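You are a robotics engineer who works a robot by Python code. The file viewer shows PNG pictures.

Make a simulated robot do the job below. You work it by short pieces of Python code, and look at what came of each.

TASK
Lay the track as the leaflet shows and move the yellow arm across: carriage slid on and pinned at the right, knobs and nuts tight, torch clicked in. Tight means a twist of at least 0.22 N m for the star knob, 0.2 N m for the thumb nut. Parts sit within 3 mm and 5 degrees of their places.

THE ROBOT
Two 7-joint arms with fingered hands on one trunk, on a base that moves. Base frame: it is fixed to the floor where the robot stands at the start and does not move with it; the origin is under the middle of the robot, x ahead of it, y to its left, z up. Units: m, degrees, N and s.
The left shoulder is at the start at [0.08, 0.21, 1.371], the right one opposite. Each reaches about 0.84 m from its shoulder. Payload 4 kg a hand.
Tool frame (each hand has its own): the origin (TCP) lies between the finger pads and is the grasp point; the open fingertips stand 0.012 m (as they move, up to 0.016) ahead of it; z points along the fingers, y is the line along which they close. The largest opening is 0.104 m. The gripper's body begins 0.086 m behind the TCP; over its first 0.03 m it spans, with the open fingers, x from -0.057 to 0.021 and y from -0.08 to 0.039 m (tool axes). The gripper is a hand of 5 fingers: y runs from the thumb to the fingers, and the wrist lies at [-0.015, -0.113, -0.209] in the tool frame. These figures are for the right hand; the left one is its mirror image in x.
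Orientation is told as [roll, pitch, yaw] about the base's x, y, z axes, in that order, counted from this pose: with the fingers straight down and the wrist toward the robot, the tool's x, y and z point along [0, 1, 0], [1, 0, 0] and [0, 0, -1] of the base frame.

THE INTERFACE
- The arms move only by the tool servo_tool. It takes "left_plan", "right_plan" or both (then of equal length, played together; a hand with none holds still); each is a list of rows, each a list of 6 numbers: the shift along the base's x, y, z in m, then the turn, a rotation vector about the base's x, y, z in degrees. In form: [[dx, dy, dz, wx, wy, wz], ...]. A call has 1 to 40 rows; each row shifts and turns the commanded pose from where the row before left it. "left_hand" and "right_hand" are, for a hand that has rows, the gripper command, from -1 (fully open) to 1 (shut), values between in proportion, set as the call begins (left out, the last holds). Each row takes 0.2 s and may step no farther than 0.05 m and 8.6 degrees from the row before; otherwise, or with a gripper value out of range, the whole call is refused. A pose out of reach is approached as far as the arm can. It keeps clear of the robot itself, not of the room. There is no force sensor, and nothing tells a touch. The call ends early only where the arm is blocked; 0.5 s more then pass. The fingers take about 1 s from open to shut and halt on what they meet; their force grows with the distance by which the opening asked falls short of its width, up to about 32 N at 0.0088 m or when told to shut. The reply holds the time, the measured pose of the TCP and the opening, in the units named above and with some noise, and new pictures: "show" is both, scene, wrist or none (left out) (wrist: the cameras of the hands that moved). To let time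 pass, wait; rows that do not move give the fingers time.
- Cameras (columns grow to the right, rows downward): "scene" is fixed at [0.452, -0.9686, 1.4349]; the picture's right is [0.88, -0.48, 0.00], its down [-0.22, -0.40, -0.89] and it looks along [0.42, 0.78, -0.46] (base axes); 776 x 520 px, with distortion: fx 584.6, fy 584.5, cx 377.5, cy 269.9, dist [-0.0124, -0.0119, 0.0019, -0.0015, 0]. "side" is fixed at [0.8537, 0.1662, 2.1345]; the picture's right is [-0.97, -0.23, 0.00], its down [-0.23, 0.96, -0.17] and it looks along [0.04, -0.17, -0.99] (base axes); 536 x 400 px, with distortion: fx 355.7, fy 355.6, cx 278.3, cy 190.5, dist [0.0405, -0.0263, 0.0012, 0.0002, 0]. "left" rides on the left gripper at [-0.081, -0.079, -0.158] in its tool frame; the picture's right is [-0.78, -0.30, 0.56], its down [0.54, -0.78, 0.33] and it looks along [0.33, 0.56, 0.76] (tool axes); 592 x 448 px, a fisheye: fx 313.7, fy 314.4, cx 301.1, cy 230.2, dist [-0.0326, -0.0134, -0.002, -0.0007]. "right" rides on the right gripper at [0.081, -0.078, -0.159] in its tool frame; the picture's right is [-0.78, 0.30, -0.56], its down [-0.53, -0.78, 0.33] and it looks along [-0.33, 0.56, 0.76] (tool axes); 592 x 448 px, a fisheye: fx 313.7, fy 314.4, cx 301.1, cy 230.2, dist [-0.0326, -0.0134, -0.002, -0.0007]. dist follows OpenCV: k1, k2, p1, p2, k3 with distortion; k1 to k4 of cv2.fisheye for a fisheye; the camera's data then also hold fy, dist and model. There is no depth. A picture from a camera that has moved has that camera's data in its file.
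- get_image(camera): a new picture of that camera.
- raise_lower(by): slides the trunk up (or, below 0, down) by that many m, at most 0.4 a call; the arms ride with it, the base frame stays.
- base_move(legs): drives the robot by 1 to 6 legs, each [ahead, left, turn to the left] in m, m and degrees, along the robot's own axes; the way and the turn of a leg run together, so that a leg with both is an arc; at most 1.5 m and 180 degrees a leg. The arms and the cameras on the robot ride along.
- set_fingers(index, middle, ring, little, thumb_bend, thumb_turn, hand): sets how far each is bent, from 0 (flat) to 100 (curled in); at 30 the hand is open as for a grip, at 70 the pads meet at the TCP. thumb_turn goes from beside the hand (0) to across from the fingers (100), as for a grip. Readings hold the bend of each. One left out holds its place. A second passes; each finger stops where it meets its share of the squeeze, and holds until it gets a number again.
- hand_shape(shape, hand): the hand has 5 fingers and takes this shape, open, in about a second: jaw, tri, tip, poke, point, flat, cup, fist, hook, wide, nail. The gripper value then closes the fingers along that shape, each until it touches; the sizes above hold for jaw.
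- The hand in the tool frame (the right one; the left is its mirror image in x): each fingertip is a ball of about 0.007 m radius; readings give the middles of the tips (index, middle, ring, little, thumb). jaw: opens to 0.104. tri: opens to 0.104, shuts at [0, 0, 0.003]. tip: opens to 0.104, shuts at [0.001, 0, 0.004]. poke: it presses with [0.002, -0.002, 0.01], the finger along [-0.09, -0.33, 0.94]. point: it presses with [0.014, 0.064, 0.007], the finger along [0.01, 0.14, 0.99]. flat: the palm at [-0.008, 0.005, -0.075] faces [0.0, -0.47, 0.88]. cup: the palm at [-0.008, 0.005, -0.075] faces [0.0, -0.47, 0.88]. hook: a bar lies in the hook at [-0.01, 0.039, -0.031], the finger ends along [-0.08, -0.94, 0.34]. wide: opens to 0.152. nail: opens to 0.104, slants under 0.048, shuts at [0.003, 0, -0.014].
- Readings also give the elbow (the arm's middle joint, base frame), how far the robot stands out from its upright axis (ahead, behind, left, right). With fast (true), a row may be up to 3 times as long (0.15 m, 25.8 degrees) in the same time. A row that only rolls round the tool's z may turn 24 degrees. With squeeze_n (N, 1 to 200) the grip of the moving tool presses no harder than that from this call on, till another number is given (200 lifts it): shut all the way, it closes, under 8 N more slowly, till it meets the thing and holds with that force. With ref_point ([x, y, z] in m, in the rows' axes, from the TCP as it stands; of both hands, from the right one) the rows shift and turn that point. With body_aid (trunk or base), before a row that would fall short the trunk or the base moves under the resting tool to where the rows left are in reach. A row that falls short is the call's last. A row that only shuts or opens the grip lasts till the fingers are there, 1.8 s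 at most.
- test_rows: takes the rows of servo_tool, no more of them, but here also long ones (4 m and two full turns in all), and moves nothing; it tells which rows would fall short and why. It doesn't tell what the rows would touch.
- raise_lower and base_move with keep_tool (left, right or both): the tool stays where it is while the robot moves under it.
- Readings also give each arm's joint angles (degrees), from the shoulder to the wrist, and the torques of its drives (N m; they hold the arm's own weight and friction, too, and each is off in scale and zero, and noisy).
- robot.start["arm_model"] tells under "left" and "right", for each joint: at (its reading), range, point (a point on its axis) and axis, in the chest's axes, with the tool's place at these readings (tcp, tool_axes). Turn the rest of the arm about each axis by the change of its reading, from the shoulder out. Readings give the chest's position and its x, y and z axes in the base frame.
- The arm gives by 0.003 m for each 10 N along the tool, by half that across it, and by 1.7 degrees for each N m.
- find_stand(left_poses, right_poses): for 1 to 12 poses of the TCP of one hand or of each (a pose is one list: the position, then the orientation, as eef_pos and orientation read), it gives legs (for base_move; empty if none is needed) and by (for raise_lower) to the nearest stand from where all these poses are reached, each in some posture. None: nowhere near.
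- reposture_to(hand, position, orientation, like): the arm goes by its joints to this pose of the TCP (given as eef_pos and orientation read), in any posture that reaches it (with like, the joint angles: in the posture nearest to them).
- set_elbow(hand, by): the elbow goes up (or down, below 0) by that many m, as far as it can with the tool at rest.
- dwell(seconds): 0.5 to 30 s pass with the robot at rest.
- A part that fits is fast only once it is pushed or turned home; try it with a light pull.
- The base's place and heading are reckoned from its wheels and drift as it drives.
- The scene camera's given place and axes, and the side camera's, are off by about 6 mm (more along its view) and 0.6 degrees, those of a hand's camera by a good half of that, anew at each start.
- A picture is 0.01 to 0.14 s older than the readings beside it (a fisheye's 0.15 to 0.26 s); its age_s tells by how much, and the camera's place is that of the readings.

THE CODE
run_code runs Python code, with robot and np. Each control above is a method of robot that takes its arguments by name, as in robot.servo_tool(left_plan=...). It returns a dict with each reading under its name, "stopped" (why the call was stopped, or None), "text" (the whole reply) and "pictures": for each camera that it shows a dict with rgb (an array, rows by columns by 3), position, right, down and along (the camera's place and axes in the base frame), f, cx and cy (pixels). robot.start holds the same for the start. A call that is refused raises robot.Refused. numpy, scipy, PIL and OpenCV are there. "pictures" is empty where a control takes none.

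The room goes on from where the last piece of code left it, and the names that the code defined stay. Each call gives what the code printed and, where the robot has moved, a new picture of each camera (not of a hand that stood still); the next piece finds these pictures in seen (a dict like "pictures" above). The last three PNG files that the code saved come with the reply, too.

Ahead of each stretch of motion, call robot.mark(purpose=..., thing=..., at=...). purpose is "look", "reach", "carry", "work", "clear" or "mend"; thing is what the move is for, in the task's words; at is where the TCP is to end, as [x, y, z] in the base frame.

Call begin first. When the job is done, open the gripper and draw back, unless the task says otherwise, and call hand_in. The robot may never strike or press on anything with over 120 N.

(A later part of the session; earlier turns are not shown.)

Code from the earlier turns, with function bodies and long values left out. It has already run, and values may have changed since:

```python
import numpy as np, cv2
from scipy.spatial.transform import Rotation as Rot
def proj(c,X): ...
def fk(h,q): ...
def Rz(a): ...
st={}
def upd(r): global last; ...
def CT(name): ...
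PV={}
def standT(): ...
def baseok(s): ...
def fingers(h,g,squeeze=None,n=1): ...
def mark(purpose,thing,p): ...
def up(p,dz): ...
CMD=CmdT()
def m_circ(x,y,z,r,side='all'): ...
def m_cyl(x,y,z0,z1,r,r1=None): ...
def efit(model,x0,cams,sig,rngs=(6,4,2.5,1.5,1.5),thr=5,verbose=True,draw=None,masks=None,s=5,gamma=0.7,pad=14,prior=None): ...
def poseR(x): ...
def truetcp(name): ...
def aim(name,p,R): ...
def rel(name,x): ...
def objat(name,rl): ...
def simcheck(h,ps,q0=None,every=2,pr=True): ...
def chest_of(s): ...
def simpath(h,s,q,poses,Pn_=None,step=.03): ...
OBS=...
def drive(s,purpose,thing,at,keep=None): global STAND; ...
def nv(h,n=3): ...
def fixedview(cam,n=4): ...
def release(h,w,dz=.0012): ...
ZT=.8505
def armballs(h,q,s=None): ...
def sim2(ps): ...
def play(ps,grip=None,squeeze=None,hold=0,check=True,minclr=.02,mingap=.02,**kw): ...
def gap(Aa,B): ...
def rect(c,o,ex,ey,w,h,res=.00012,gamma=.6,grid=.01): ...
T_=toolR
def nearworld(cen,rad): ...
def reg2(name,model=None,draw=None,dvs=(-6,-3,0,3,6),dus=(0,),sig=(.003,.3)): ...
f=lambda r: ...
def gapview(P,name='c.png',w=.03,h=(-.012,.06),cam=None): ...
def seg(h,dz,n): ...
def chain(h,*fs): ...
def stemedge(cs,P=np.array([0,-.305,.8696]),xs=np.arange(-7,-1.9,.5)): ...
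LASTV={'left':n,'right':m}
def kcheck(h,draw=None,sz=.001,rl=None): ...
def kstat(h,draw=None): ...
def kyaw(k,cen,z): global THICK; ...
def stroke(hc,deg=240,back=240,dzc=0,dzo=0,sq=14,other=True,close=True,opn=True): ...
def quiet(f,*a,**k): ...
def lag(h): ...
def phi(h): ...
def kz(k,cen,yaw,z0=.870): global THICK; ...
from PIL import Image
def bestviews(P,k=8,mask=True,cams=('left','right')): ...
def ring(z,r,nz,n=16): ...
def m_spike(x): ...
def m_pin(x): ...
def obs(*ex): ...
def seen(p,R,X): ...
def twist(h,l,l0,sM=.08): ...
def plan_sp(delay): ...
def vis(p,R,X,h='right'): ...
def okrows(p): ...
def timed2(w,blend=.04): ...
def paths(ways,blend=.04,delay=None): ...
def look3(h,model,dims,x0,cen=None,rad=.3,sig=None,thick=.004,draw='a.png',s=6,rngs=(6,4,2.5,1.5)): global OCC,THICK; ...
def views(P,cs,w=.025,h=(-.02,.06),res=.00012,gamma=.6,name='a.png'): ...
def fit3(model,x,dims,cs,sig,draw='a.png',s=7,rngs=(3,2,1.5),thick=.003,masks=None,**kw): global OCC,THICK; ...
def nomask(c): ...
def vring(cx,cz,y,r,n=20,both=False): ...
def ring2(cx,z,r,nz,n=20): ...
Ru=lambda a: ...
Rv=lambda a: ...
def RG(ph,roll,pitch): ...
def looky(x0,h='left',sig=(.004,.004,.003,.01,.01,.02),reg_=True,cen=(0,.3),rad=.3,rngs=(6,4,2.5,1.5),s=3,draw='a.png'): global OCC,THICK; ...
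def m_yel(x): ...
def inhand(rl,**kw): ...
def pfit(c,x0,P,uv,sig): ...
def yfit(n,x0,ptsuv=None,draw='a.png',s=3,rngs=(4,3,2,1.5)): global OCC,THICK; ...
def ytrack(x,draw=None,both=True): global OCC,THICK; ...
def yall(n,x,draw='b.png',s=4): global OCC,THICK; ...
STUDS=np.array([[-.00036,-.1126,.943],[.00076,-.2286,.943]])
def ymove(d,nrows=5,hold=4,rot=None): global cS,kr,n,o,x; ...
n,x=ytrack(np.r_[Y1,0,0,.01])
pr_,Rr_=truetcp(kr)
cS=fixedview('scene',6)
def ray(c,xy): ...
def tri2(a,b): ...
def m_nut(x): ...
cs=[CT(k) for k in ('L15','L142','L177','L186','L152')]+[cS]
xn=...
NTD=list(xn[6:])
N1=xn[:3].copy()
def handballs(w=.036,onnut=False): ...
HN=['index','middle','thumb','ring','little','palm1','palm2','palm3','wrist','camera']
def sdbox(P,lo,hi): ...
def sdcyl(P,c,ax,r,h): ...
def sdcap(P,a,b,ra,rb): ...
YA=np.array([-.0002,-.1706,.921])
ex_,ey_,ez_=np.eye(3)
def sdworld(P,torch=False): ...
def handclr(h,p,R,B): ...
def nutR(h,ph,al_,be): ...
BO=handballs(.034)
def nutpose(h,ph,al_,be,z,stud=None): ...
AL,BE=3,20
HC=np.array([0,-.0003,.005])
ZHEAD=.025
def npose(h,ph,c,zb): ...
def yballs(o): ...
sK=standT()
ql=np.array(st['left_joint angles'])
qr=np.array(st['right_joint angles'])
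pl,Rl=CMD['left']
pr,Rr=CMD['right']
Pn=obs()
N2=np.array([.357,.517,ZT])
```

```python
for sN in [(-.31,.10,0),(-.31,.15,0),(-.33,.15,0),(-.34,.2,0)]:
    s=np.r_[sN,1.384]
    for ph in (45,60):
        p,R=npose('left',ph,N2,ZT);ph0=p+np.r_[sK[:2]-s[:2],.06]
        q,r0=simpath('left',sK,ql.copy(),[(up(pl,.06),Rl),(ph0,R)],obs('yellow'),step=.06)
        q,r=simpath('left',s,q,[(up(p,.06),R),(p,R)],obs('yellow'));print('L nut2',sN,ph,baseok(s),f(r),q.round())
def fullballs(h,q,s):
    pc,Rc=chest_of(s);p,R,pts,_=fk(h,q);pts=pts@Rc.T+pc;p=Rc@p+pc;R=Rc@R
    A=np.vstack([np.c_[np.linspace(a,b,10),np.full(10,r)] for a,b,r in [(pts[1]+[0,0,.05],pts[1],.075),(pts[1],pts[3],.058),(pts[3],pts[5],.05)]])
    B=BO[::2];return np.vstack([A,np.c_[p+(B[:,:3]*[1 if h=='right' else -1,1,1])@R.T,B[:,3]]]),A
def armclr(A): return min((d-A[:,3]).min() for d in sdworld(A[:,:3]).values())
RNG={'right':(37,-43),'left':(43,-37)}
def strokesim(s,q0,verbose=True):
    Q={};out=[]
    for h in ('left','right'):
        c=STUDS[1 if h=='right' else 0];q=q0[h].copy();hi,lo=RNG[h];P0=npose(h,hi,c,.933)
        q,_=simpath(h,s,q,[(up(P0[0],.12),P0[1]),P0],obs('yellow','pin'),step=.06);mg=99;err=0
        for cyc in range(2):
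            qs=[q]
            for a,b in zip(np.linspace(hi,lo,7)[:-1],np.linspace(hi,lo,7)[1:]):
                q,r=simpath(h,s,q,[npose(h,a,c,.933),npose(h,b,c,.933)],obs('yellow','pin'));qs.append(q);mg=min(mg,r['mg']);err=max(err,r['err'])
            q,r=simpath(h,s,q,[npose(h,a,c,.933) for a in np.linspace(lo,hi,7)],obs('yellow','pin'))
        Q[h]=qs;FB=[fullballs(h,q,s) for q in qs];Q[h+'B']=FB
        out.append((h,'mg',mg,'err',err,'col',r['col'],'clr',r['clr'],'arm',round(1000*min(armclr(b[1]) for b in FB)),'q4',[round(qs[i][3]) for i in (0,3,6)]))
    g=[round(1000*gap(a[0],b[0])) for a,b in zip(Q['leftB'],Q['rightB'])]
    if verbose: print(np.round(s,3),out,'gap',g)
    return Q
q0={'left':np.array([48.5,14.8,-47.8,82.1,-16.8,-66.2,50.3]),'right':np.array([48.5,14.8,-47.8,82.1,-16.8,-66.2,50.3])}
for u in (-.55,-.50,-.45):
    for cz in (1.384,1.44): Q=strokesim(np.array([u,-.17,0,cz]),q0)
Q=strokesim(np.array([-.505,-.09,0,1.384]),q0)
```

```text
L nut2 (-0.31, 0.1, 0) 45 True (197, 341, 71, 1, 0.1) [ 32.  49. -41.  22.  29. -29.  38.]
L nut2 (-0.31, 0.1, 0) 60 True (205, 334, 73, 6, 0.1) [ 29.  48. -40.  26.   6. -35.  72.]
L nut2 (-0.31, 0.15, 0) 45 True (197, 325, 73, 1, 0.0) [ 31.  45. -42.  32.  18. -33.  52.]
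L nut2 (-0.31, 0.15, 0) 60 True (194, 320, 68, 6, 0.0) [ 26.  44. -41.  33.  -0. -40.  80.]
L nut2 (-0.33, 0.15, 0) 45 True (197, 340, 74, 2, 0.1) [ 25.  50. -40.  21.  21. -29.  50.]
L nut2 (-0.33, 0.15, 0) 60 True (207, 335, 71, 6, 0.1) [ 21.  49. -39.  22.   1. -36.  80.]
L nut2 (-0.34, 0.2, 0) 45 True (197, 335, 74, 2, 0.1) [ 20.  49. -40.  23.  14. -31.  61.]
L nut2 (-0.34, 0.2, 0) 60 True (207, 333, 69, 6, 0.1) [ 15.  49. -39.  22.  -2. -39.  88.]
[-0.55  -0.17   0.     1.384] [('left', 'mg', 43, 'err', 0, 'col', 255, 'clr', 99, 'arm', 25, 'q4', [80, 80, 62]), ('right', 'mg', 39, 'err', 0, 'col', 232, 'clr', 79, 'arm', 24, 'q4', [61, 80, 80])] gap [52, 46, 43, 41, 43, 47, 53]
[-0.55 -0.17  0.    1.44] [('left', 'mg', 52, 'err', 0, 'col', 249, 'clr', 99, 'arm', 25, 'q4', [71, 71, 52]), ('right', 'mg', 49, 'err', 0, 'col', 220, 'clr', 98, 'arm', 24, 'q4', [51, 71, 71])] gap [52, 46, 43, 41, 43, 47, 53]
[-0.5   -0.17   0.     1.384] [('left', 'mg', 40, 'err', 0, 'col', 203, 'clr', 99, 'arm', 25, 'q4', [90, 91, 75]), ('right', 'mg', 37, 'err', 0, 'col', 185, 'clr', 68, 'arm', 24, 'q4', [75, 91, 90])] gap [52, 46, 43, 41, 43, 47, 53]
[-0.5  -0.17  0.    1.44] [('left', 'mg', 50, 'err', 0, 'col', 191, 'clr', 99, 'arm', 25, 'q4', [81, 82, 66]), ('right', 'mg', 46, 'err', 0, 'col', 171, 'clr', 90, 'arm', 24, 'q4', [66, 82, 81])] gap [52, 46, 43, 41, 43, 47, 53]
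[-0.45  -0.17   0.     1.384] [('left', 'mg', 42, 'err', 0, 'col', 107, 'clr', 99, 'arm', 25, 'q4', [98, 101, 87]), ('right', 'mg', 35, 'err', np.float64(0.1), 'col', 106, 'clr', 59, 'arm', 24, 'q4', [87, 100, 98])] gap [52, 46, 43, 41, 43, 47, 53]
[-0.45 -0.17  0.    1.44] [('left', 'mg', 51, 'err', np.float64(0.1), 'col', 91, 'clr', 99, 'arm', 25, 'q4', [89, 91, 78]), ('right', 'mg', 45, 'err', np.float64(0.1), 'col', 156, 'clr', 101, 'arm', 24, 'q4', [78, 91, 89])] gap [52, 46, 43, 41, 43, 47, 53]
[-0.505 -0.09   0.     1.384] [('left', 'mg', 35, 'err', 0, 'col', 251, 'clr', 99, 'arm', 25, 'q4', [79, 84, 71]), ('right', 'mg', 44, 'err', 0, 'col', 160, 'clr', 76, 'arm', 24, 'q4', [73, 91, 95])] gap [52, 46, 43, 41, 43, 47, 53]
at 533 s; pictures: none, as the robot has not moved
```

```python
TQ=np.array([-.150,-.429,ZT]);ims=[]
for nm in ('L196','L205','L207','L199'):
    c=CT(nm);r=TQ-c['position'];e=np.cross(r,[0,0,1.]);e/=np.linalg.norm(e);print(nm,c['position'].round(3),e.round(2));ims.append(rect(c,TQ,e,np.array([0,0,1.]),(-.035,.035),(-.01,.20),res=.00022,gamma=.5))
c=cS;r=TQ-c['position'];e=np.cross(r,[0,0,1.]);e/=np.linalg.norm(e);ims.append(rect(c,TQ,e,np.array([0,0,1.]),(-.035,.035),(-.01,.20),res=.00022,gamma=.5))
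Image.fromarray(np.hstack(ims)).save('a.png')
print(bestviews(np.array([TQ+[0,0,.02],TQ+[0,0,.1],TQ+[0,0,.165]]),30))
```

```text
L196 [-0.247 -0.418  1.105] [-0.11 -0.99  0.  ]
L205 [-0.249 -0.351  1.09 ] [-0.62 -0.78  0.  ]
L207 [-0.247 -0.354  1.116] [-0.61 -0.79  0.  ]
L199 [-0.237 -0.211  1.101] [-0.93 -0.37  0.  ]
[(np.float64(0.172), 'L197', np.float64(0.0), 'az', -7, 'el', 56), (np.float64(0.19), 'L196', np.float64(0.0), 'az', -7, 'el', 58), (np.float64(0.196), 'L205', np.float64(0.0), 'az', -38, 'el', 49), (np.float64(0.21), 'L198', np.float64(0.0), 'az', -8, 'el', 63), (np.float64(0.213), 'L207', np.float64(0.0), 'az', -38, 'el', 54), (np.float64(0.365), 'R200', np.float64(0.0), 'az', 129, 'el', 68), (np.float64(0.365), 'R202', np.float64(0.0), 'az', 129, 'el', 68), (np.float64(0.365), 'R204', np.float64(0.0), 'az', 129, 'el', 68), (np.float64(0.365), 'R208', np.float64(0.0), 'az', 129, 'el', 68), (np.float64(0.365), 'R210', np.float64(0.0), 'az', 129, 'el', 68), (np.float64(0.365), 'R212', np.float64(0.0), 'az', 129, 'el', 68), (np.float64(0.365), 'R214', np.float64(0.0), 'az', 129, 'el', 68), (np.float64(0.365), 'R223', np.float64(0.0), 'az', 129, 'el', 68), (np.float64(0.365), 'R228', np.float64(0.0), 'az', 129, 'el', 68), (np.float64(0.365), 'R231', np.float64(0.0), 'az', 129, 'el', 68), (np.float64(0.365), 'R234', np.float64(0.0), 'az', 129, 'el', 68), (np.float64(0.365), 'R237', np.float64(0.0), 'az', 129, 'el', 68), (np.float64(0.365), 'R240', np.float64(0.0), 'az', 129, 'el', 68), (np.float64(0.365), 'R243', np.float64(0.0), 'az', 129, 'el', 68), (np.float64(0.366), 'R216', np.float64(0.0), 'az', 128, 'el', 69), (np.float64(0.527), 'R1', np.float64(0.0), 'az', -110, 'el', 48), (np.float64(0.59), 'L84', np.float64(0.0), 'az', -89, 'el', 44)]
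at 533 s; pictures: a.png
```

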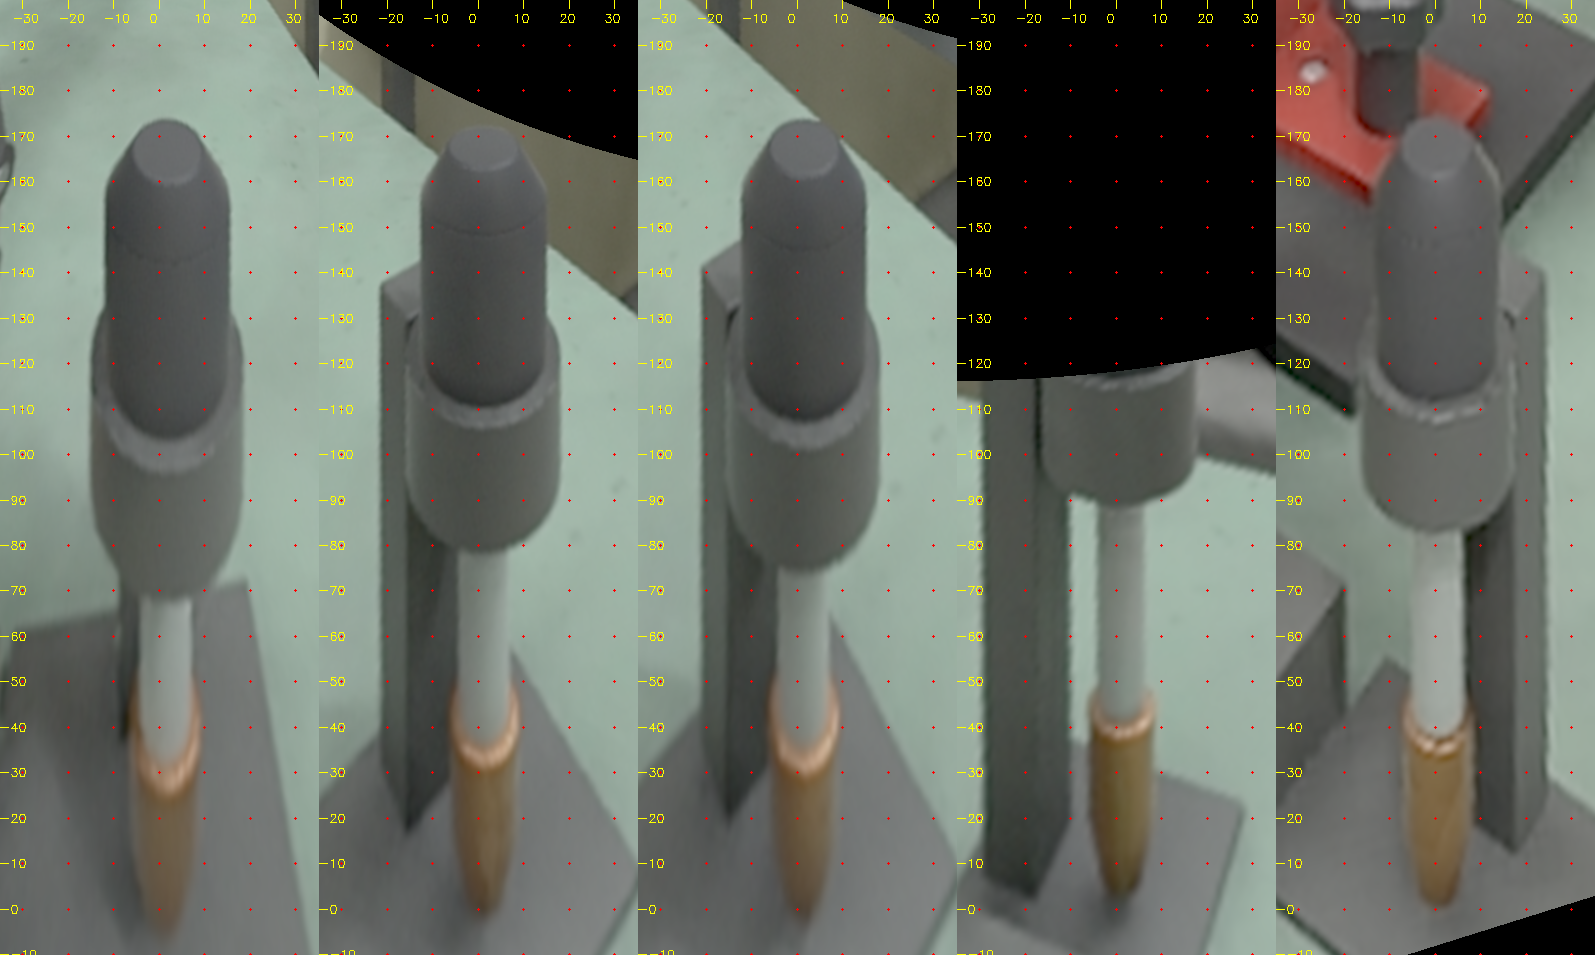

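```python
def m_torch(x):
    r,H1,H2,r2,rn,zn,rz,zz,L,rt,rk,zk=x[6:18]
    E=m_cyl(0,0,.001,H1-.001,r)+ring(0,r,-1,24)+m_cyl(0,0,H1+.001,H2-.001,r-(r-r2)*.001/(H2-H1),r2+(r-r2)*.001/(H2-H1))+m_circ(0,0,H2,r2)
    E+=m_cyl(0,0,-zn+.003,-zk-.002,rn)+m_cyl(0,0,-zz,-zn-.002,rz)+m_cyl(0,0,-L+.001,-zz-.002,rt,rz-.0003)+ring(-L,rt,-1,12)
    if TSH: E+=m_cyl(0,0,-zk+.001,-.001,rk)
    q=r*.7;B=[(-q,q,-q,q,.0005,H1),(-r*.92,r*.92,-r*.38,r*.38,.0005,H1),(-r*.38,r*.38,-r*.92,r*.92,.0005,H1),(-.004,.004,-.004,.004,-L+.01,0)]
    if not TSH: B+=[(-.0118,.0118,-.0118,.0118,-.024,-.0002),(-.0155,.0155,-.006,.006,-.024,-.0002),(-.006,.006,-.0155,.0155,-.024,-.0002)]
    return x[:3],poseR(x),E,B
TSH=False;TD=[.0135,.033,.044,.0075,.0055,.079,.007,.10,.119,.004,.0085,.024]
cs=[CT(k) for k in ('L197','L196','L205','L207','L199')]+[cS];THICK=.004;OCC=[]
xt,sd=efit(m_torch,np.r_[-.1505,-.4305,ZT+.123,0,0,0,TD],cs,[.002,.002,.003,.01,.01,0,.001,.003,.003,.001,.001,0,.001,0,.003,.001,0,0],rngs=(4,2.5,1.5),thr=3,masks=[nomask(c) for c in cs],draw='a.png',s=3,cadj=(.001,.15));print((xt*1000).round(1))
TD=list(xt[6:]);XT0=xt[:6].copy()
RINGT=np.array([-.1405,-.1720,1.0945])
def tpose(ph,al_,be,c,zg=.019):
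    R=nutR('right',ph,al_,be);return np.r_[c[:2],c[2]+zg]-R@[0,0,.004],R
res=[]
for s in (np.array([-.52,-.17,0,1.384]),np.array([-.57,-.17,0,1.384]),np.array([-.52,-.17,0,1.455]),np.array([-.57,-.17,0,1.455])):
  rs=[]
  for be in (0,20,40,60):
    for al_ in (0,-10):
      for ph0 in (0,30,60,90):
        for ph1 in (30,60,90):
            a=tpose(ph0,al_,be,XT0[:3]);b=tpose(ph1,al_,be,RINGT)
            q,r0=simpath('right',s,q0['right'].copy(),[npose('right',20,STUDS[1],1.0),(up(a[0],.07),a[1]),a],obs('torch','yellow'),step=.08)
            if r0['err']>.5: continue
            q,r1=simpath('right',s,q,[a,(up(a[0],.14),a[1]),(up(b[0],.128),b[1]),b],obs('torch','yellow'),step=.08)
            if r1['err']>.5: continue
            rs.append((min(r0['mg'],r1['mg']),r1['j'],min(r0['col'],r1['col']),be,al_,ph0,ph1))
  rs.sort(key=lambda t:-t[0]);print(s)
  for be in (0,20,40,60): print('   ',[r for r in rs if r[3]==be and r[2]>30][:3])
```

```text
n 857 of 908 mad 0.19 inl 0.84
[-150.  -430.4  974.3    1.1    0.1    0.    13.8   33.7   43.4    8.2    5.5   79.     7.4  100.   118.2    4.8    8.5   24. ]
[-0.52  -0.17   0.     1.384]
    [(13, 6, 67, 0, -10, 30, 60), (13, 6, 67, 0, -10, 30, 90), (9, 6, 82, 0, 0, 30, 60)]
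    [(14, 6, 56, 20, -10, 0, 60), (13, 6, 56, 20, -10, 0, 90), (10, 4, 56, 20, -10, 0, 30)]
    [(13, 6, 86, 40, -10, 0, 30), (13, 6, 86, 40, -10, 0, 60), (11, 6, 86, 40, -10, 0, 90)]
    [(11, 6, 119, 60, -10, 0, 30), (11, 6, 119, 60, -10, 0, 60), (10, 6, 126, 60, 0, 0, 30)]
[-0.57  -0.17   0.     1.384]
    [(19, 1, 102, 0, -10, 30, 60), (19, 1, 102, 0, -10, 30, 90), (15, 6, 147, 0, 0, 30, 60)]
    [(23, 4, 75, 20, -10, 0, 60), (20, 4, 75, 20, -10, 0, 30), (18, 6, 75, 20, -10, 0, 90)]
    [(23, 6, 114, 40, -10, 0, 30), (23, 6, 114, 40, -10, 0, 60), (19, 6, 139, 40, 0, 0, 30)]
    [(22, 6, 152, 60, -10, 0, 30), (21, 6, 152, 60, -10, 0, 60), (19, 6, 163, 60, 0, 0, 30)]
[-0.52  -0.17   0.     1.455]
    [(16, 6, 56, 0, -10, 30, 60), (13, 6, 63, 0, 0, 30, 60), (13, 6, 56, 0, -10, 30, 90)]
    [(17, 6, 50, 20, -10, 0, 60), (15, 6, 59, 20, 0, 0, 30), (14, 6, 59, 20, 0, 0, 60)]
    [(15, 6, 82, 40, -10, 0, 30), (14, 6, 95, 40, 0, 0, 30), (14, 6, 83, 40, -10, 0, 60)]
    [(13, 6, 108, 60, -10, 0, 30), (12, 6, 123, 60, 0, 0, 30), (12, 6, 112, 60, -10, 0, 60)]
[-0.57  -0.17   0.     1.455]
    [(23, 6, 53, 0, 0, 0, 90), (22, 6, 53, 0, 0, 0, 60), (20, 6, 195, 0, -10, 60, 30)]
    [(24, 6, 92, 20, 0, 0, 30), (23, 6, 92, 20, 0, 0, 60), (23, 6, 168, 20, -10, 30, 30)]
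    [(24, 6, 132, 40, 0, 0, 30), (22, 6, 132, 40, 0, 0, 60), (21, 1, 113, 40, -10, 0, 30)]
    [(23, 6, 164, 60, 0, 0, 30), (23, 1, 153, 60, -10, 0, 30), (23, 6, 153, 60, -10, 0, 60)]
at 533 s; pictures: a.png
```

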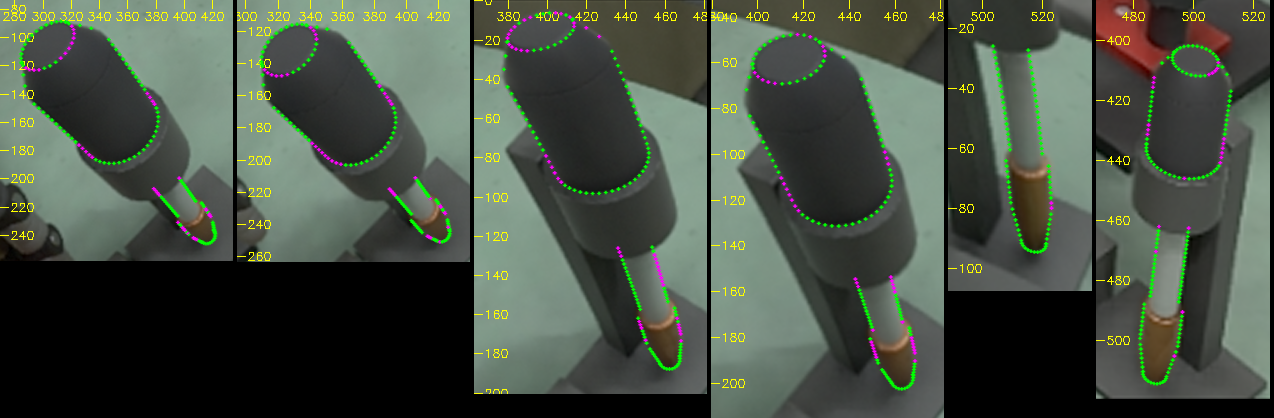

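```python
sN=np.array([-.31,.15,0,1.384]);sM=np.array([-.565,-.17,0,1.384])
pl,Rl=CMD['left'];pr,Rr=CMD['right']
pN2,RN2=npose('left',45,N2,ZT);preL=pN2+np.r_[sK[:2]-sN[:2],.055]
pN1,RN1=npose('right',10,N1,ZT)
def slerp(Ra,Rb,t): return Ra@Rot.from_rotvec(t*Rot.from_matrix(Ra.T@Rb).as_rotvec()).as_matrix()
keep=CMD.b['left'];CMD['left']=(up(pl,.002),Rl)
def planA(): return paths({'left':[(CMD['left'][0]-Rl[:,2]*.05,Rl,.12),(np.array([.02,-.04,1.13]),slerp(Rl,RN2,.25),.235),(preL+[-.02,-.05,.04],slerp(Rl,RN2,.93),.235),(preL,RN2,.1)],
  'right':[(np.array([-.06,-.27,1.165]),slerp(Rr,RN1,.45),.235),(np.array([-.11,-.07,1.15]),slerp(Rr,RN1,.8),.235),(up(pN1,.07)+[0,-.02,0],RN1,.235),(up(pN1,.024),RN1,.08)]},delay={'right':6})
ps=planA();print(sim2(ps));CMD.b['left']=keep
QL=simcheck('left',ps['left']);QR=simcheck('right',ps['right'])
print('fine clr',[round(1000*min(handclr('right',*P,BO)[0] for P in ps['right'])),round(1000*min(armclr(fullballs('right',r[4],sK)[1]) for r in QR))],[round(1000*handclr('left',*P,handballs(.045))[0]) for P in ps['left'][:8]])
ql1,qr1=np.array(QL[-1][4]),np.array(QR[-1][4])
qr2,_=simpath('right',sK,qr1.copy(),[ps['right'][-1],(pN1+[.0,0,.09],RN1)],obs())
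def ride(qs,way):
    o=[]
    for a,b in zip(way[:-1],way[1:]):
        for t in np.linspace(0,1,12):
            s=a+(b-a)*t;o.append([min(gap(fullballs(h,q,s)[0],v) for k,v in OBS.items()) for h,q in qs.items()]+[armclr(fullballs('right',qs['right'],s)[0])])
    return (np.min(o,0)*1000).round()
print('ride out',ride({'left':ql1,'right':qr2},[sK,sN]),'back',ride({'left':ql1,'right':qr2},[sN,sM]),'gap',gap(fullballs('left',ql1,sK)[0],fullballs('right',qr2,sK)[0]))
```

```text
sim: min clr 0.025 at row 0 elbow [-0.15  0.18  1.25] | min margin 39 at 5 [ 17.  58. -71.  96.  34. -76.  -4.] | max err 0.0001 | end [ 35.  44. -43.  45.  17. -44.  52.] [-0.27  0.3   1.16]
 sim: min clr 0.058 at row 25 elbow [-0.26 -0.19  1.14] | min margin 18 at 0 [ 53.  73. -50.  37.  86. -97. -86.] | max err 0.0001 | end [-27.  37. -70.  63.   0. -57.  96.] [-0.26 -0.19  1.14]
 rows 27 arm gap 0.016 at 24 (np.int64(1), np.int64(5)) end 0.018
(np.float64(0.025215723851262202), np.float64(9.572433673044056e-05), np.float64(0.015899633380611525))
 sim: min clr 0.025 at row 0 elbow [-0.15  0.18  1.25] | min margin 39 at 5 [ 17.  58. -71.  96.  34. -76.  -4.] | max err 0.0001 | end [ 35.  44. -43.  45.  17. -44.  52.] [-0.27  0.3   1.16]
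 sim: min clr 0.058 at row 25 elbow [-0.26 -0.19  1.14] | min margin 18 at 0 [ 53.  73. -50.  37.  86. -97. -86.] | max err 0.0001 | end [-27.  37. -70.  63.   0. -57.  96.] [-0.26 -0.19  1.14]
fine clr [48, 57] [9, 8, 12, 3, 10, 30, 51, 73]
ride out [181.  13.  14.] back [181.  -2.   0.] gap 0.009071016019363467
at 533 s; pictures: none, as the robot has not moved
```

```python
def armq(h,q,s,poses): return simpath(h,s,np.array(q,float),poses,obs(),step=.05)
wayout=[sK,np.array([-.47,.10,0,1.384]),sN];wayback=[sN,np.array([-.52,.06,0,1.384]),sM]
for preL in [(.162,.328,.935),(.12,.40,.95),(.10,.43,.97),(.14,.38,.93)]:
    preL=np.array(preL);qL,r=armq('left',ql,sK,[(pl,Rl),(pl+[-.02,0,.07],Rl),(np.array([.02,-.04,1.15]),slerp(Rl,RN2,.25)),(preL,RN2)]);BL=fullballs('left',qL,sK)[0];o_=[]
    for ph in (10,30,45,60):
        p,R=npose('right',ph,N1,ZT);q,r2=armq('right',qr,sK,[(pr,Rr),(np.array([-.06,-.27,1.165]),slerp(Rr,R,.45)),(np.array([-.11,-.07,1.15]),R),(up(p,.07),R)]);g1=gap(BL,fullballs('right',q,sK)[0])
        q,r2=armq('right',q,sK,[(up(p,.07),R),(p,R)]);FB=fullballs('right',q,sK);o_.append((ph,round(g1*1000),round(gap(BL,FB[0])*1000),round(armclr(FB[1])*1000)))
    print(preL,f(r),'q4',round(qL[3]),o_)
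p,R=npose('right',40,N1,ZT);q,r2=armq('right',qr,sK,[(pr,Rr),(np.array([-.06,-.27,1.165]),slerp(Rr,R,.45)),(np.array([-.11,-.07,1.15]),R),(up(p,.07),R),(p,R)])
for car in [(-.16,.2,.97),(-.12,.12,1.0),(-.08,.10,1.05),(-.04,.08,1.10),(-.02,.05,1.13)]:
    q2,r=armq('right',q,sK,[(p,R),(up(p,.04),R),(np.array(car),R)]);FB=fullballs('right',q2,sK)
    print(car,f(r),'gap',round(1000*gap(BL,FB[0])),'elbow',FB[1][19,:3].round(2),'straight',ride({'right':q2},[sK,sN]),ride({'right':q2},[sN,sM]),'angled',ride({'right':q2},wayout),ride({'right':q2},wayback))
```

```text
[0.162 0.328 0.935] (44, 298, 36, 6, 0.1) q4 45 [(10, 10, 45, 56), (30, 36, 65, 49), (45, 55, 81, 37), (60, 74, 95, 33)]
[0.12 0.4  0.95] (44, 287, 36, 6, 0.1) q4 52 [(10, 50, 74, 56), (30, 72, 95, 49), (45, 91, 113, 37), (60, 110, 130, 33)]
[0.1  0.43 0.97] (44, 284, 36, 6, 0.0) q4 56 [(10, 66, 89, 56), (30, 88, 111, 49), (45, 107, 129, 37), (60, 126, 147, 33)]
[0.14 0.38 0.93] (44, 291, 36, 6, 0.1) q4 45 [(10, 33, 62, 56), (30, 57, 83, 49), (45, 76, 100, 37), (60, 95, 117, 33)]
(-0.16, 0.2, 0.97) (39, 270, 62, 6, 0.0) gap 78 elbow [-0.24 -0.23  1.15] straight [-5. -1.] [-8. -2.] angled [26. 26.] [28. 29.]
(-0.12, 0.12, 1.0) (31, 270, 56, 6, 0.0) gap 160 elbow [-0.25 -0.29  1.15] straight [-12.  -7.] [-11.  -7.] angled [-4. -1.] [-9. -5.]
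(-0.08, 0.1, 1.05) (31, 270, 51, 6, 0.1) gap 175 elbow [-0.22 -0.3   1.17] straight [13. 16.] [12. 15.] angled [13. 19.] [11. 18.]
(-0.04, 0.08, 1.1) (31, 270, 47, 6, 0.0) gap 195 elbow [-0.19 -0.31  1.2 ] straight [41. 43.] [41. 42.] angled [39. 45.] [39. 45.]
(-0.02, 0.05, 1.13) (31, 270, 43, 6, 0.0) gap 228 elbow [-0.19 -0.32  1.21] straight [50. 52.] [50. 52.] angled [50. 52.] [50. 52.]
at 533 s; pictures: none, as the robot has not moved
```

```python
preL=np.array([.135,.375,.945]);pN1,RN1=npose('right',20,N1,ZT);N1h=up(pN1,.024)
def planA(): return paths({'left':[(CMD['left'][0]-Rl[:,2]*.065+[0,.005,.005],Rl,.12),(np.array([.02,-.03,1.16]),slerp(Rl,RN2,.25),.235),(preL+[-.02,-.05,.04],slerp(Rl,RN2,.93),.235),(preL,RN2,.1)],
  'right':[(np.array([-.06,-.27,1.165]),slerp(Rr,RN1,.45),.235),(np.array([-.11,-.07,1.15]),slerp(Rr,RN1,.8),.235),(up(pN1,.07)+[0,-.02,0],RN1,.235),(N1h,RN1,.08)]},blend=.03,delay={'right':6})
keep=CMD.b['left'];CMD['left']=(up(pl,.002),Rl);ps=planA();c,e,g=sim2(ps);CMD.b['left']=keep
fc=[round(1000*handclr('left',up(P[0],.004),P[1],handballs(.045))[0]) for P in ps['left'][:9]];print(fc)
assert g>.04 and min(fc)>5
mark('clear','yellow arm',pl-Rl[:,2]*.065)
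release('left',.045,dz=.002)
ps=planA();mark('reach','thumb nuts',pN1)
play(ps,hold=2,check=False)
n,x=look3('right',m_nut,NTD,np.r_[N1,0,0,0],cen=(0,.2),rad=.25,sig=[.003,.003,.0003,0,0,0])
```

```text
sim: min clr 0.025 at row 0 elbow [-0.15  0.18  1.25] | min margin 35 at 6 [ 19.  60. -68.  99.  37. -80.  -4.] | max err 0.0001 | end [ 43.  43. -43.  50.  21. -46.  44.] [-0.29  0.31  1.15]
 sim: min clr 0.053 at row 23 elbow [-0.26 -0.22  1.13] | min margin 18 at 0 [ 53.  73. -50.  37.  86. -97. -86.] | max err 0.0001 | end [-23.  36. -70.  63.   6. -51.  82.] [-0.26 -0.2   1.14]
 rows 27 arm gap 0.049 at 26 (np.int64(1), np.int64(5)) end 0.049
[8, 7, 11, 23, 25, 40, 56, 81, 104]
left t 540.0 p [137.2 371.9 949.4] err mm [ 2.2 -3.1  4.4] deg [ 0.   -0.14  0.6 ] w 0.0453 elbow [-0.3   0.31  1.15] q [43.1, 41.9, -43.5, 52.3, 19.4, -47.6, 46.0] cz 1.383
right t 540.0 p [-160.2  212.3  903. ] err mm [ 0.6 -2.2 -1.2] deg [ 0.17 -0.47 -0.2 ] w 0.0438 elbow [-0.26 -0.2   1.14] q [-22.1, 35.4, -70.3, 65.1, 4.4, -51.2, 82.1] cz 1.383
n 418 of 482 mad 0.17 inl 0.88
R244 [-161.4  214.1  905.3] cmd [ 0.6  0.5 -1.2] [-0.36  0.32  0.06] cam [ 0.6 -1.3 -1.4] [-0.37 -0.17 -0.  ] read [ 1.2 -1.8 -2.3] [-0.19 -0.15 -0.15]
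n 61 of 65 mad 0.38 inl 0.67
pos [-162.08  214.32  850.4 ] rpy [0. 0. 0.] dims [] sd [0.16 0.11 0.29] [0. 0. 0.]
 tcp [-161.4  214.1  905.3] rel [-18.6   1.9  51.7]
at 540 s; pictures: scene, right, left, side, b.png, a.png
```

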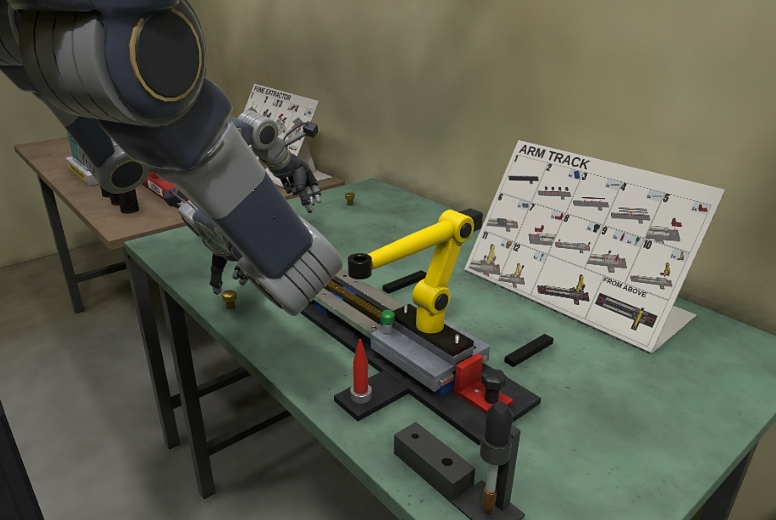

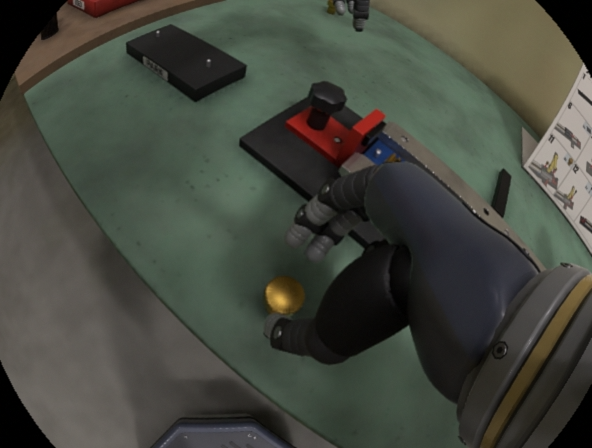

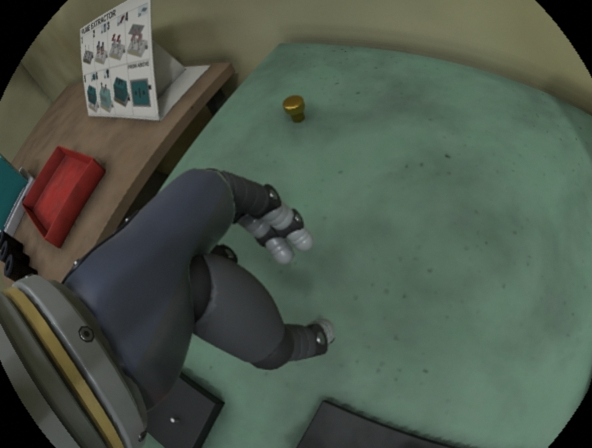

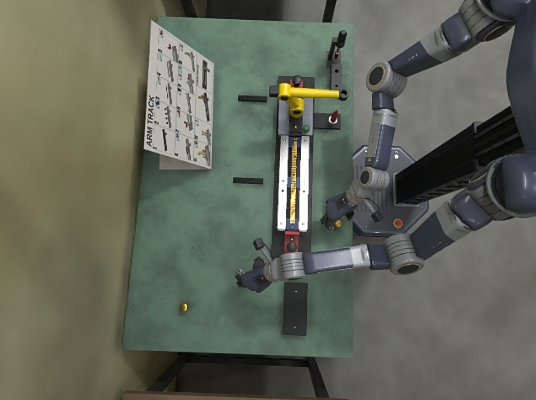

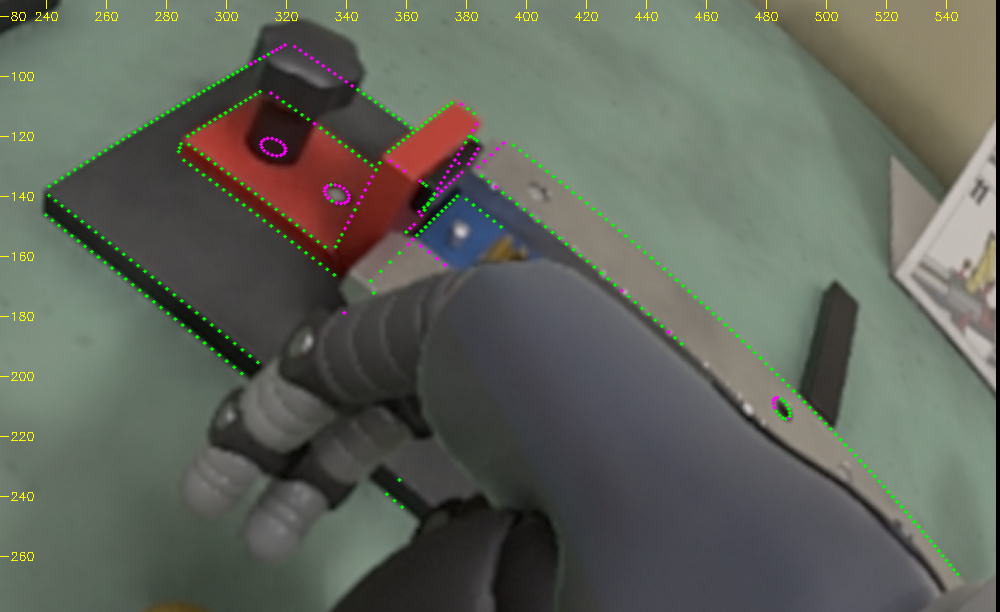

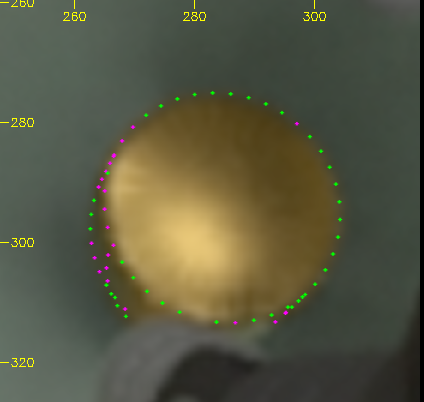

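```python
p,R=aim(n,*npose('right',20,np.array([-.1620,.2147]),ZT+.0003))
play(paths({'right':[(p,R,.05)]}),hold=1,check=False)
fingers('right',1,squeeze=12)
robot.dwell(seconds=.5)
n,x=look3('right',m_nut,NTD,np.r_[x[:3],0,0,0],cen=(0,.2),rad=.25,sig=[.003,.003,.0003,.01,.01,0]);nR,xR=n,x
def tipsW(h,n):
    p,R=truetcp(n);return p+np.array(st[h+'_fingertips'])[[0,1,4]]@R.T
print((tipsW('right',n)-x[:3]).round(4)*1000)
cS=fixedview('scene',6);views(np.r_[x[:2],ZT],[cS],w=.04,h=(-.015,.06),res=.0001,name='b.png')
```

```text
right t 541.0 p [-160.6  212.3  878. ] err mm [-0.3 -1.5 -1.3] deg [-0.05 -0.36 -0.34] w 0.0438 elbow [-0.27 -0.2   1.14] q [-24.2, 34.8, -69.7, 60.0, 3.8, -47.4, 83.1] cz 1.383
right t 542.7 p [-160.5  212.3  878.5] err mm [-0.2 -1.5 -0.8] deg [-0.05 -0.36 -0.34] w 0.0207 elbow [-0.27 -0.2   1.14] q [-24.2, 34.8, -69.7, 60.1, 3.8, -47.4, 83.1] cz 1.383
[63.0, 64.0, 95.0, 96.0, 59.0, 100.0] [[0.0092, 0.0141, 0.0055], [-0.0092, 0.0154, 0.0041], [-0.0252, -0.0067, -0.0549], [-0.036, -0.0077, -0.0616], [-0.0006, -0.0226, 0.0023]]
n 496 of 556 mad 0.19 inl 0.87
R245 [-160.8  212.7  879.9] cmd [ 0.5  1.  -0.6] [-0.11  0.32  0.14] cam [ 1.4 -1.1 -0.1] [-0.22 -0.01 -0.09] read [ 0.3 -0.5 -1.4] [-0.15 -0.05 -0.2 ]
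n 50 of 54 mad 0.37 inl 0.64
pos [-161.64  213.88  850.37] rpy [0.01 0.03 0.  ] dims [] sd [0.3  0.25 0.3 ] [0.49 0.49 0.  ]
 tcp [-160.8  212.7  879.9] rel [-8.7  1.2 28.2]
[[ 10.4  13.5  26.7]
 [ 17.4  -2.9  21.8]
 [-20.6  -8.7  28.4]]
 right dir [ 0.92 -0.4   0.  ] el 30
at 543 s; pictures: scene, right, side, a.png, b.png
```

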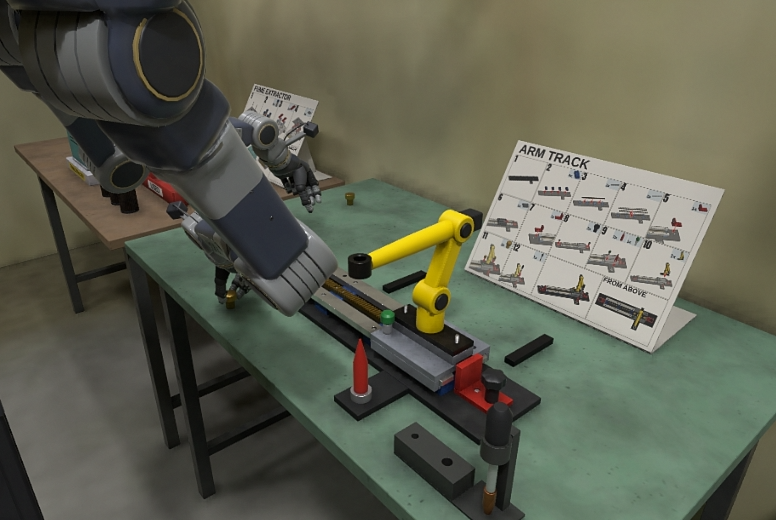

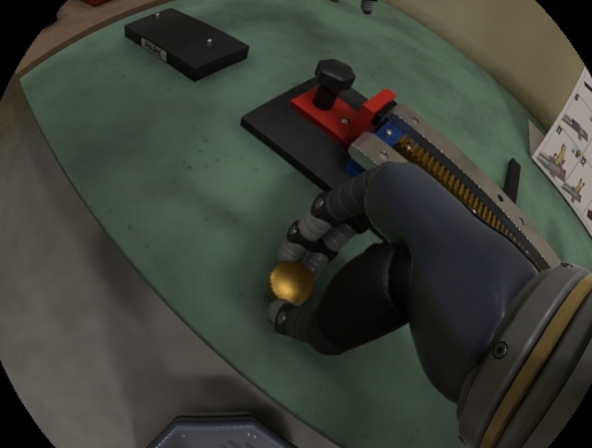

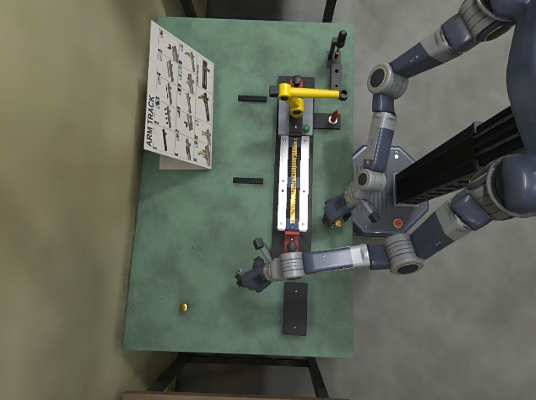

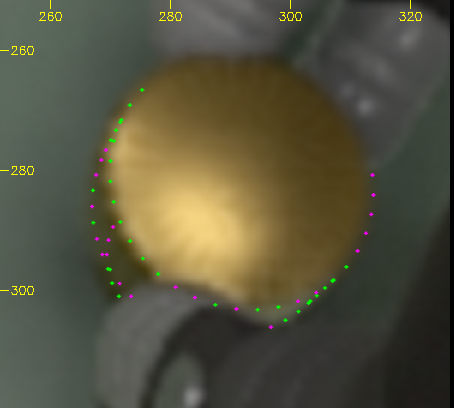

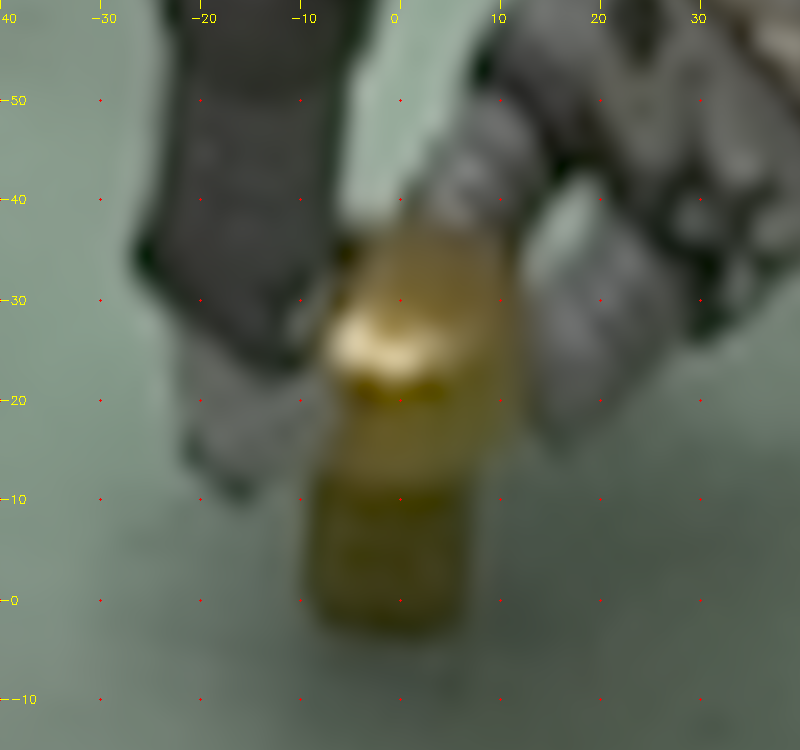

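```python
RLN={'right':rel(nR,xR)};p,R=CMD['right'];CAR=np.array([-.01,.06,1.15])
mark('carry','thumb nuts',np.r_[STUDS[1][:2],.965])
ps=paths({'right':[(up(p,.035),R,.1),(CAR,nutR('right',35,AL,BE),.22)]})
play(ps,hold=2,minclr=.03,mingap=.035)
print(np.round(np.array(st['right_fingertips'])[[0,1,4]]*1000,1).tolist())
n=nv('right');PV[n]=np.r_[PV[LASTV['right']][:3],0,0,0];LASTV['right']=n;x0=objat(n,RLN['right']);cS=fixedview('scene',8)
kl=nv('left');print(proj(CT(kl),x0[None,:3]),proj(cS,x0[None,:3]))
views(x0[:3],[cS,CT(n)],w=.03,h=(-.015,.06),res=.0001,name='b.png')
print(ride({'left':np.array(st['left_joint angles']),'right':np.array(st['right_joint angles'])},[standT(),sN]))
```

```text
sim: min clr 0.039 at row 4 elbow [-0.23 -0.25  1.15] | min margin 41 at 10 [ 10.  59. -59.  84.  55. -74.  30.] | max err 0.0001 | end [ 10.  59. -59.  84.  55. -74.  30.] [-0.18 -0.31  1.22]
 rows 11 arm gap 0.05 at 1 (np.int64(1), np.int64(5)) end 0.198
right t 546.0 p [ -10.9   58.3 1151. ] err mm [-0.9 -1.7  1. ] deg [ 0.11 -0.16 -0.5 ] w 0.0183 elbow [-0.18 -0.31  1.22] q [11.4, 59.7, -60.6, 85.3, 55.5, -73.6, 31.4] cz 1.384
[[8.1, 13.8, 4.4], [-9.8, 12.9, 3.5], [0.4, -19.9, 3.3]]
[[385.518 322.135]] [[334.9977 177.0517]]
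 right dir [ 0.82 -0.58  0.  ] el 18
 right dir [ 0.34 -0.94  0.  ] el 71
[208.  59.  61.]
at 546 s; pictures: scene, right, side, b.png
```

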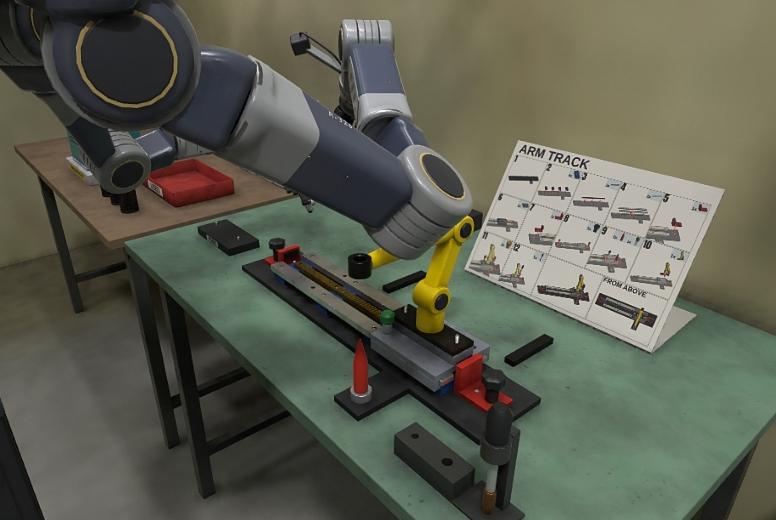

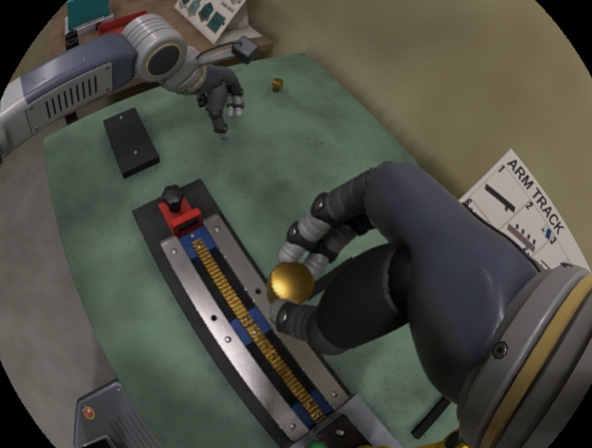

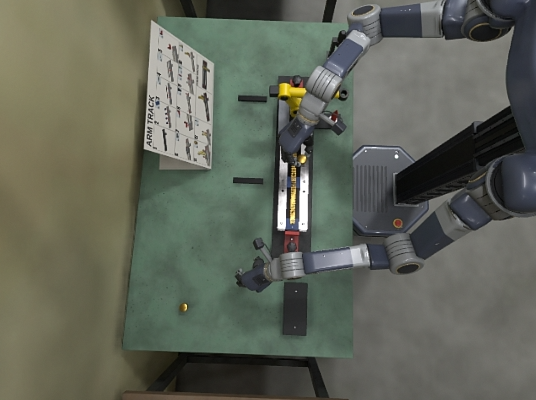

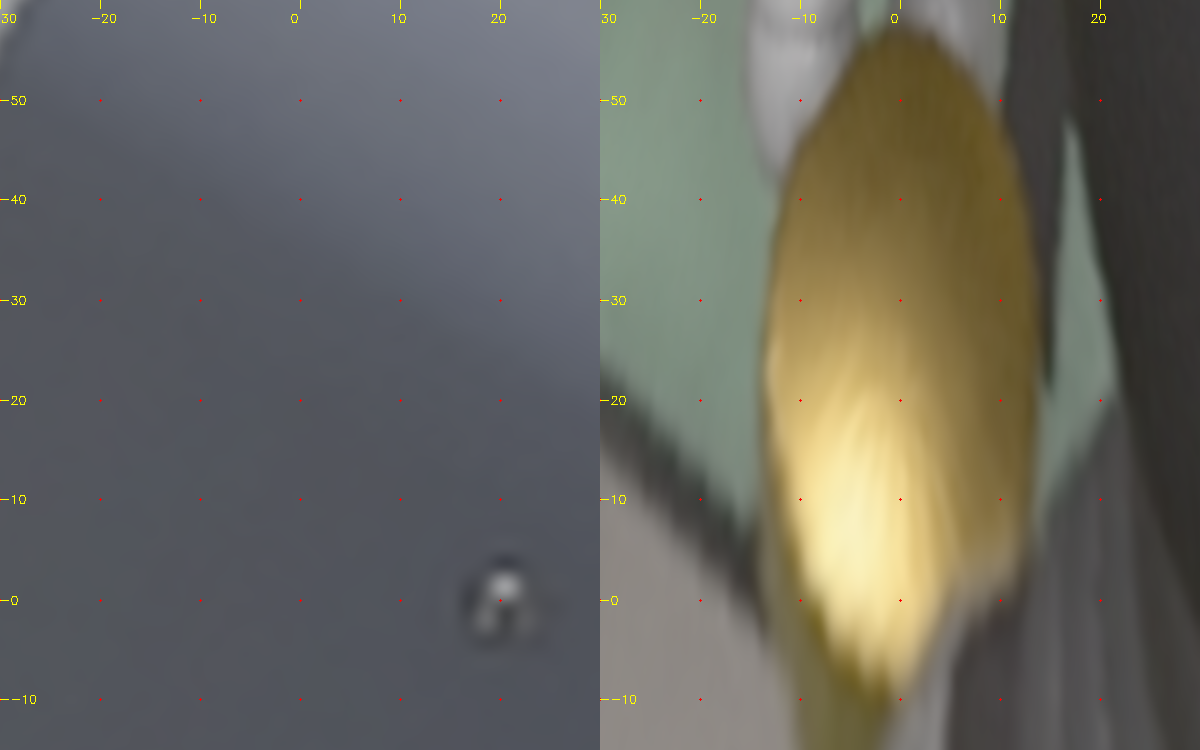

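```python
r=drive(tuple(sN[:3]),'reach','thumb nuts',npose('left',45,N2,ZT)[0]);print(r['stopped'])
upd(robot.dwell(seconds=.5))
n=nv('right');PV[n]=np.zeros(6);OCC=[];THICK=.01;reg2(n,nearworld((0,.2),.45),draw='b.png',dvs=(-8,-4,0,4,8),dus=(-8,-4,0,4,8),sig=(.006,.5));LASTV['right']=n
```

```text
legs [[ 0.195  0.189 -0.195]] stand [-0.311  0.151 -0.305  1.384] t 548.5
None
n 385 of 463 mad 0.2 inl 0.9
R248 [ 185.2  246.1 1166.9] cmd [  4.7   2.6 -16.4] [0.47 1.22 0.43] cam [  1.2   0.  -15.5] [0.54 1.16 0.12] read [  2.   -0.9 -17. ] [ 0.59  1.06 -0.07]
at 549 s; pictures: scene, right, left, side, b.png
```

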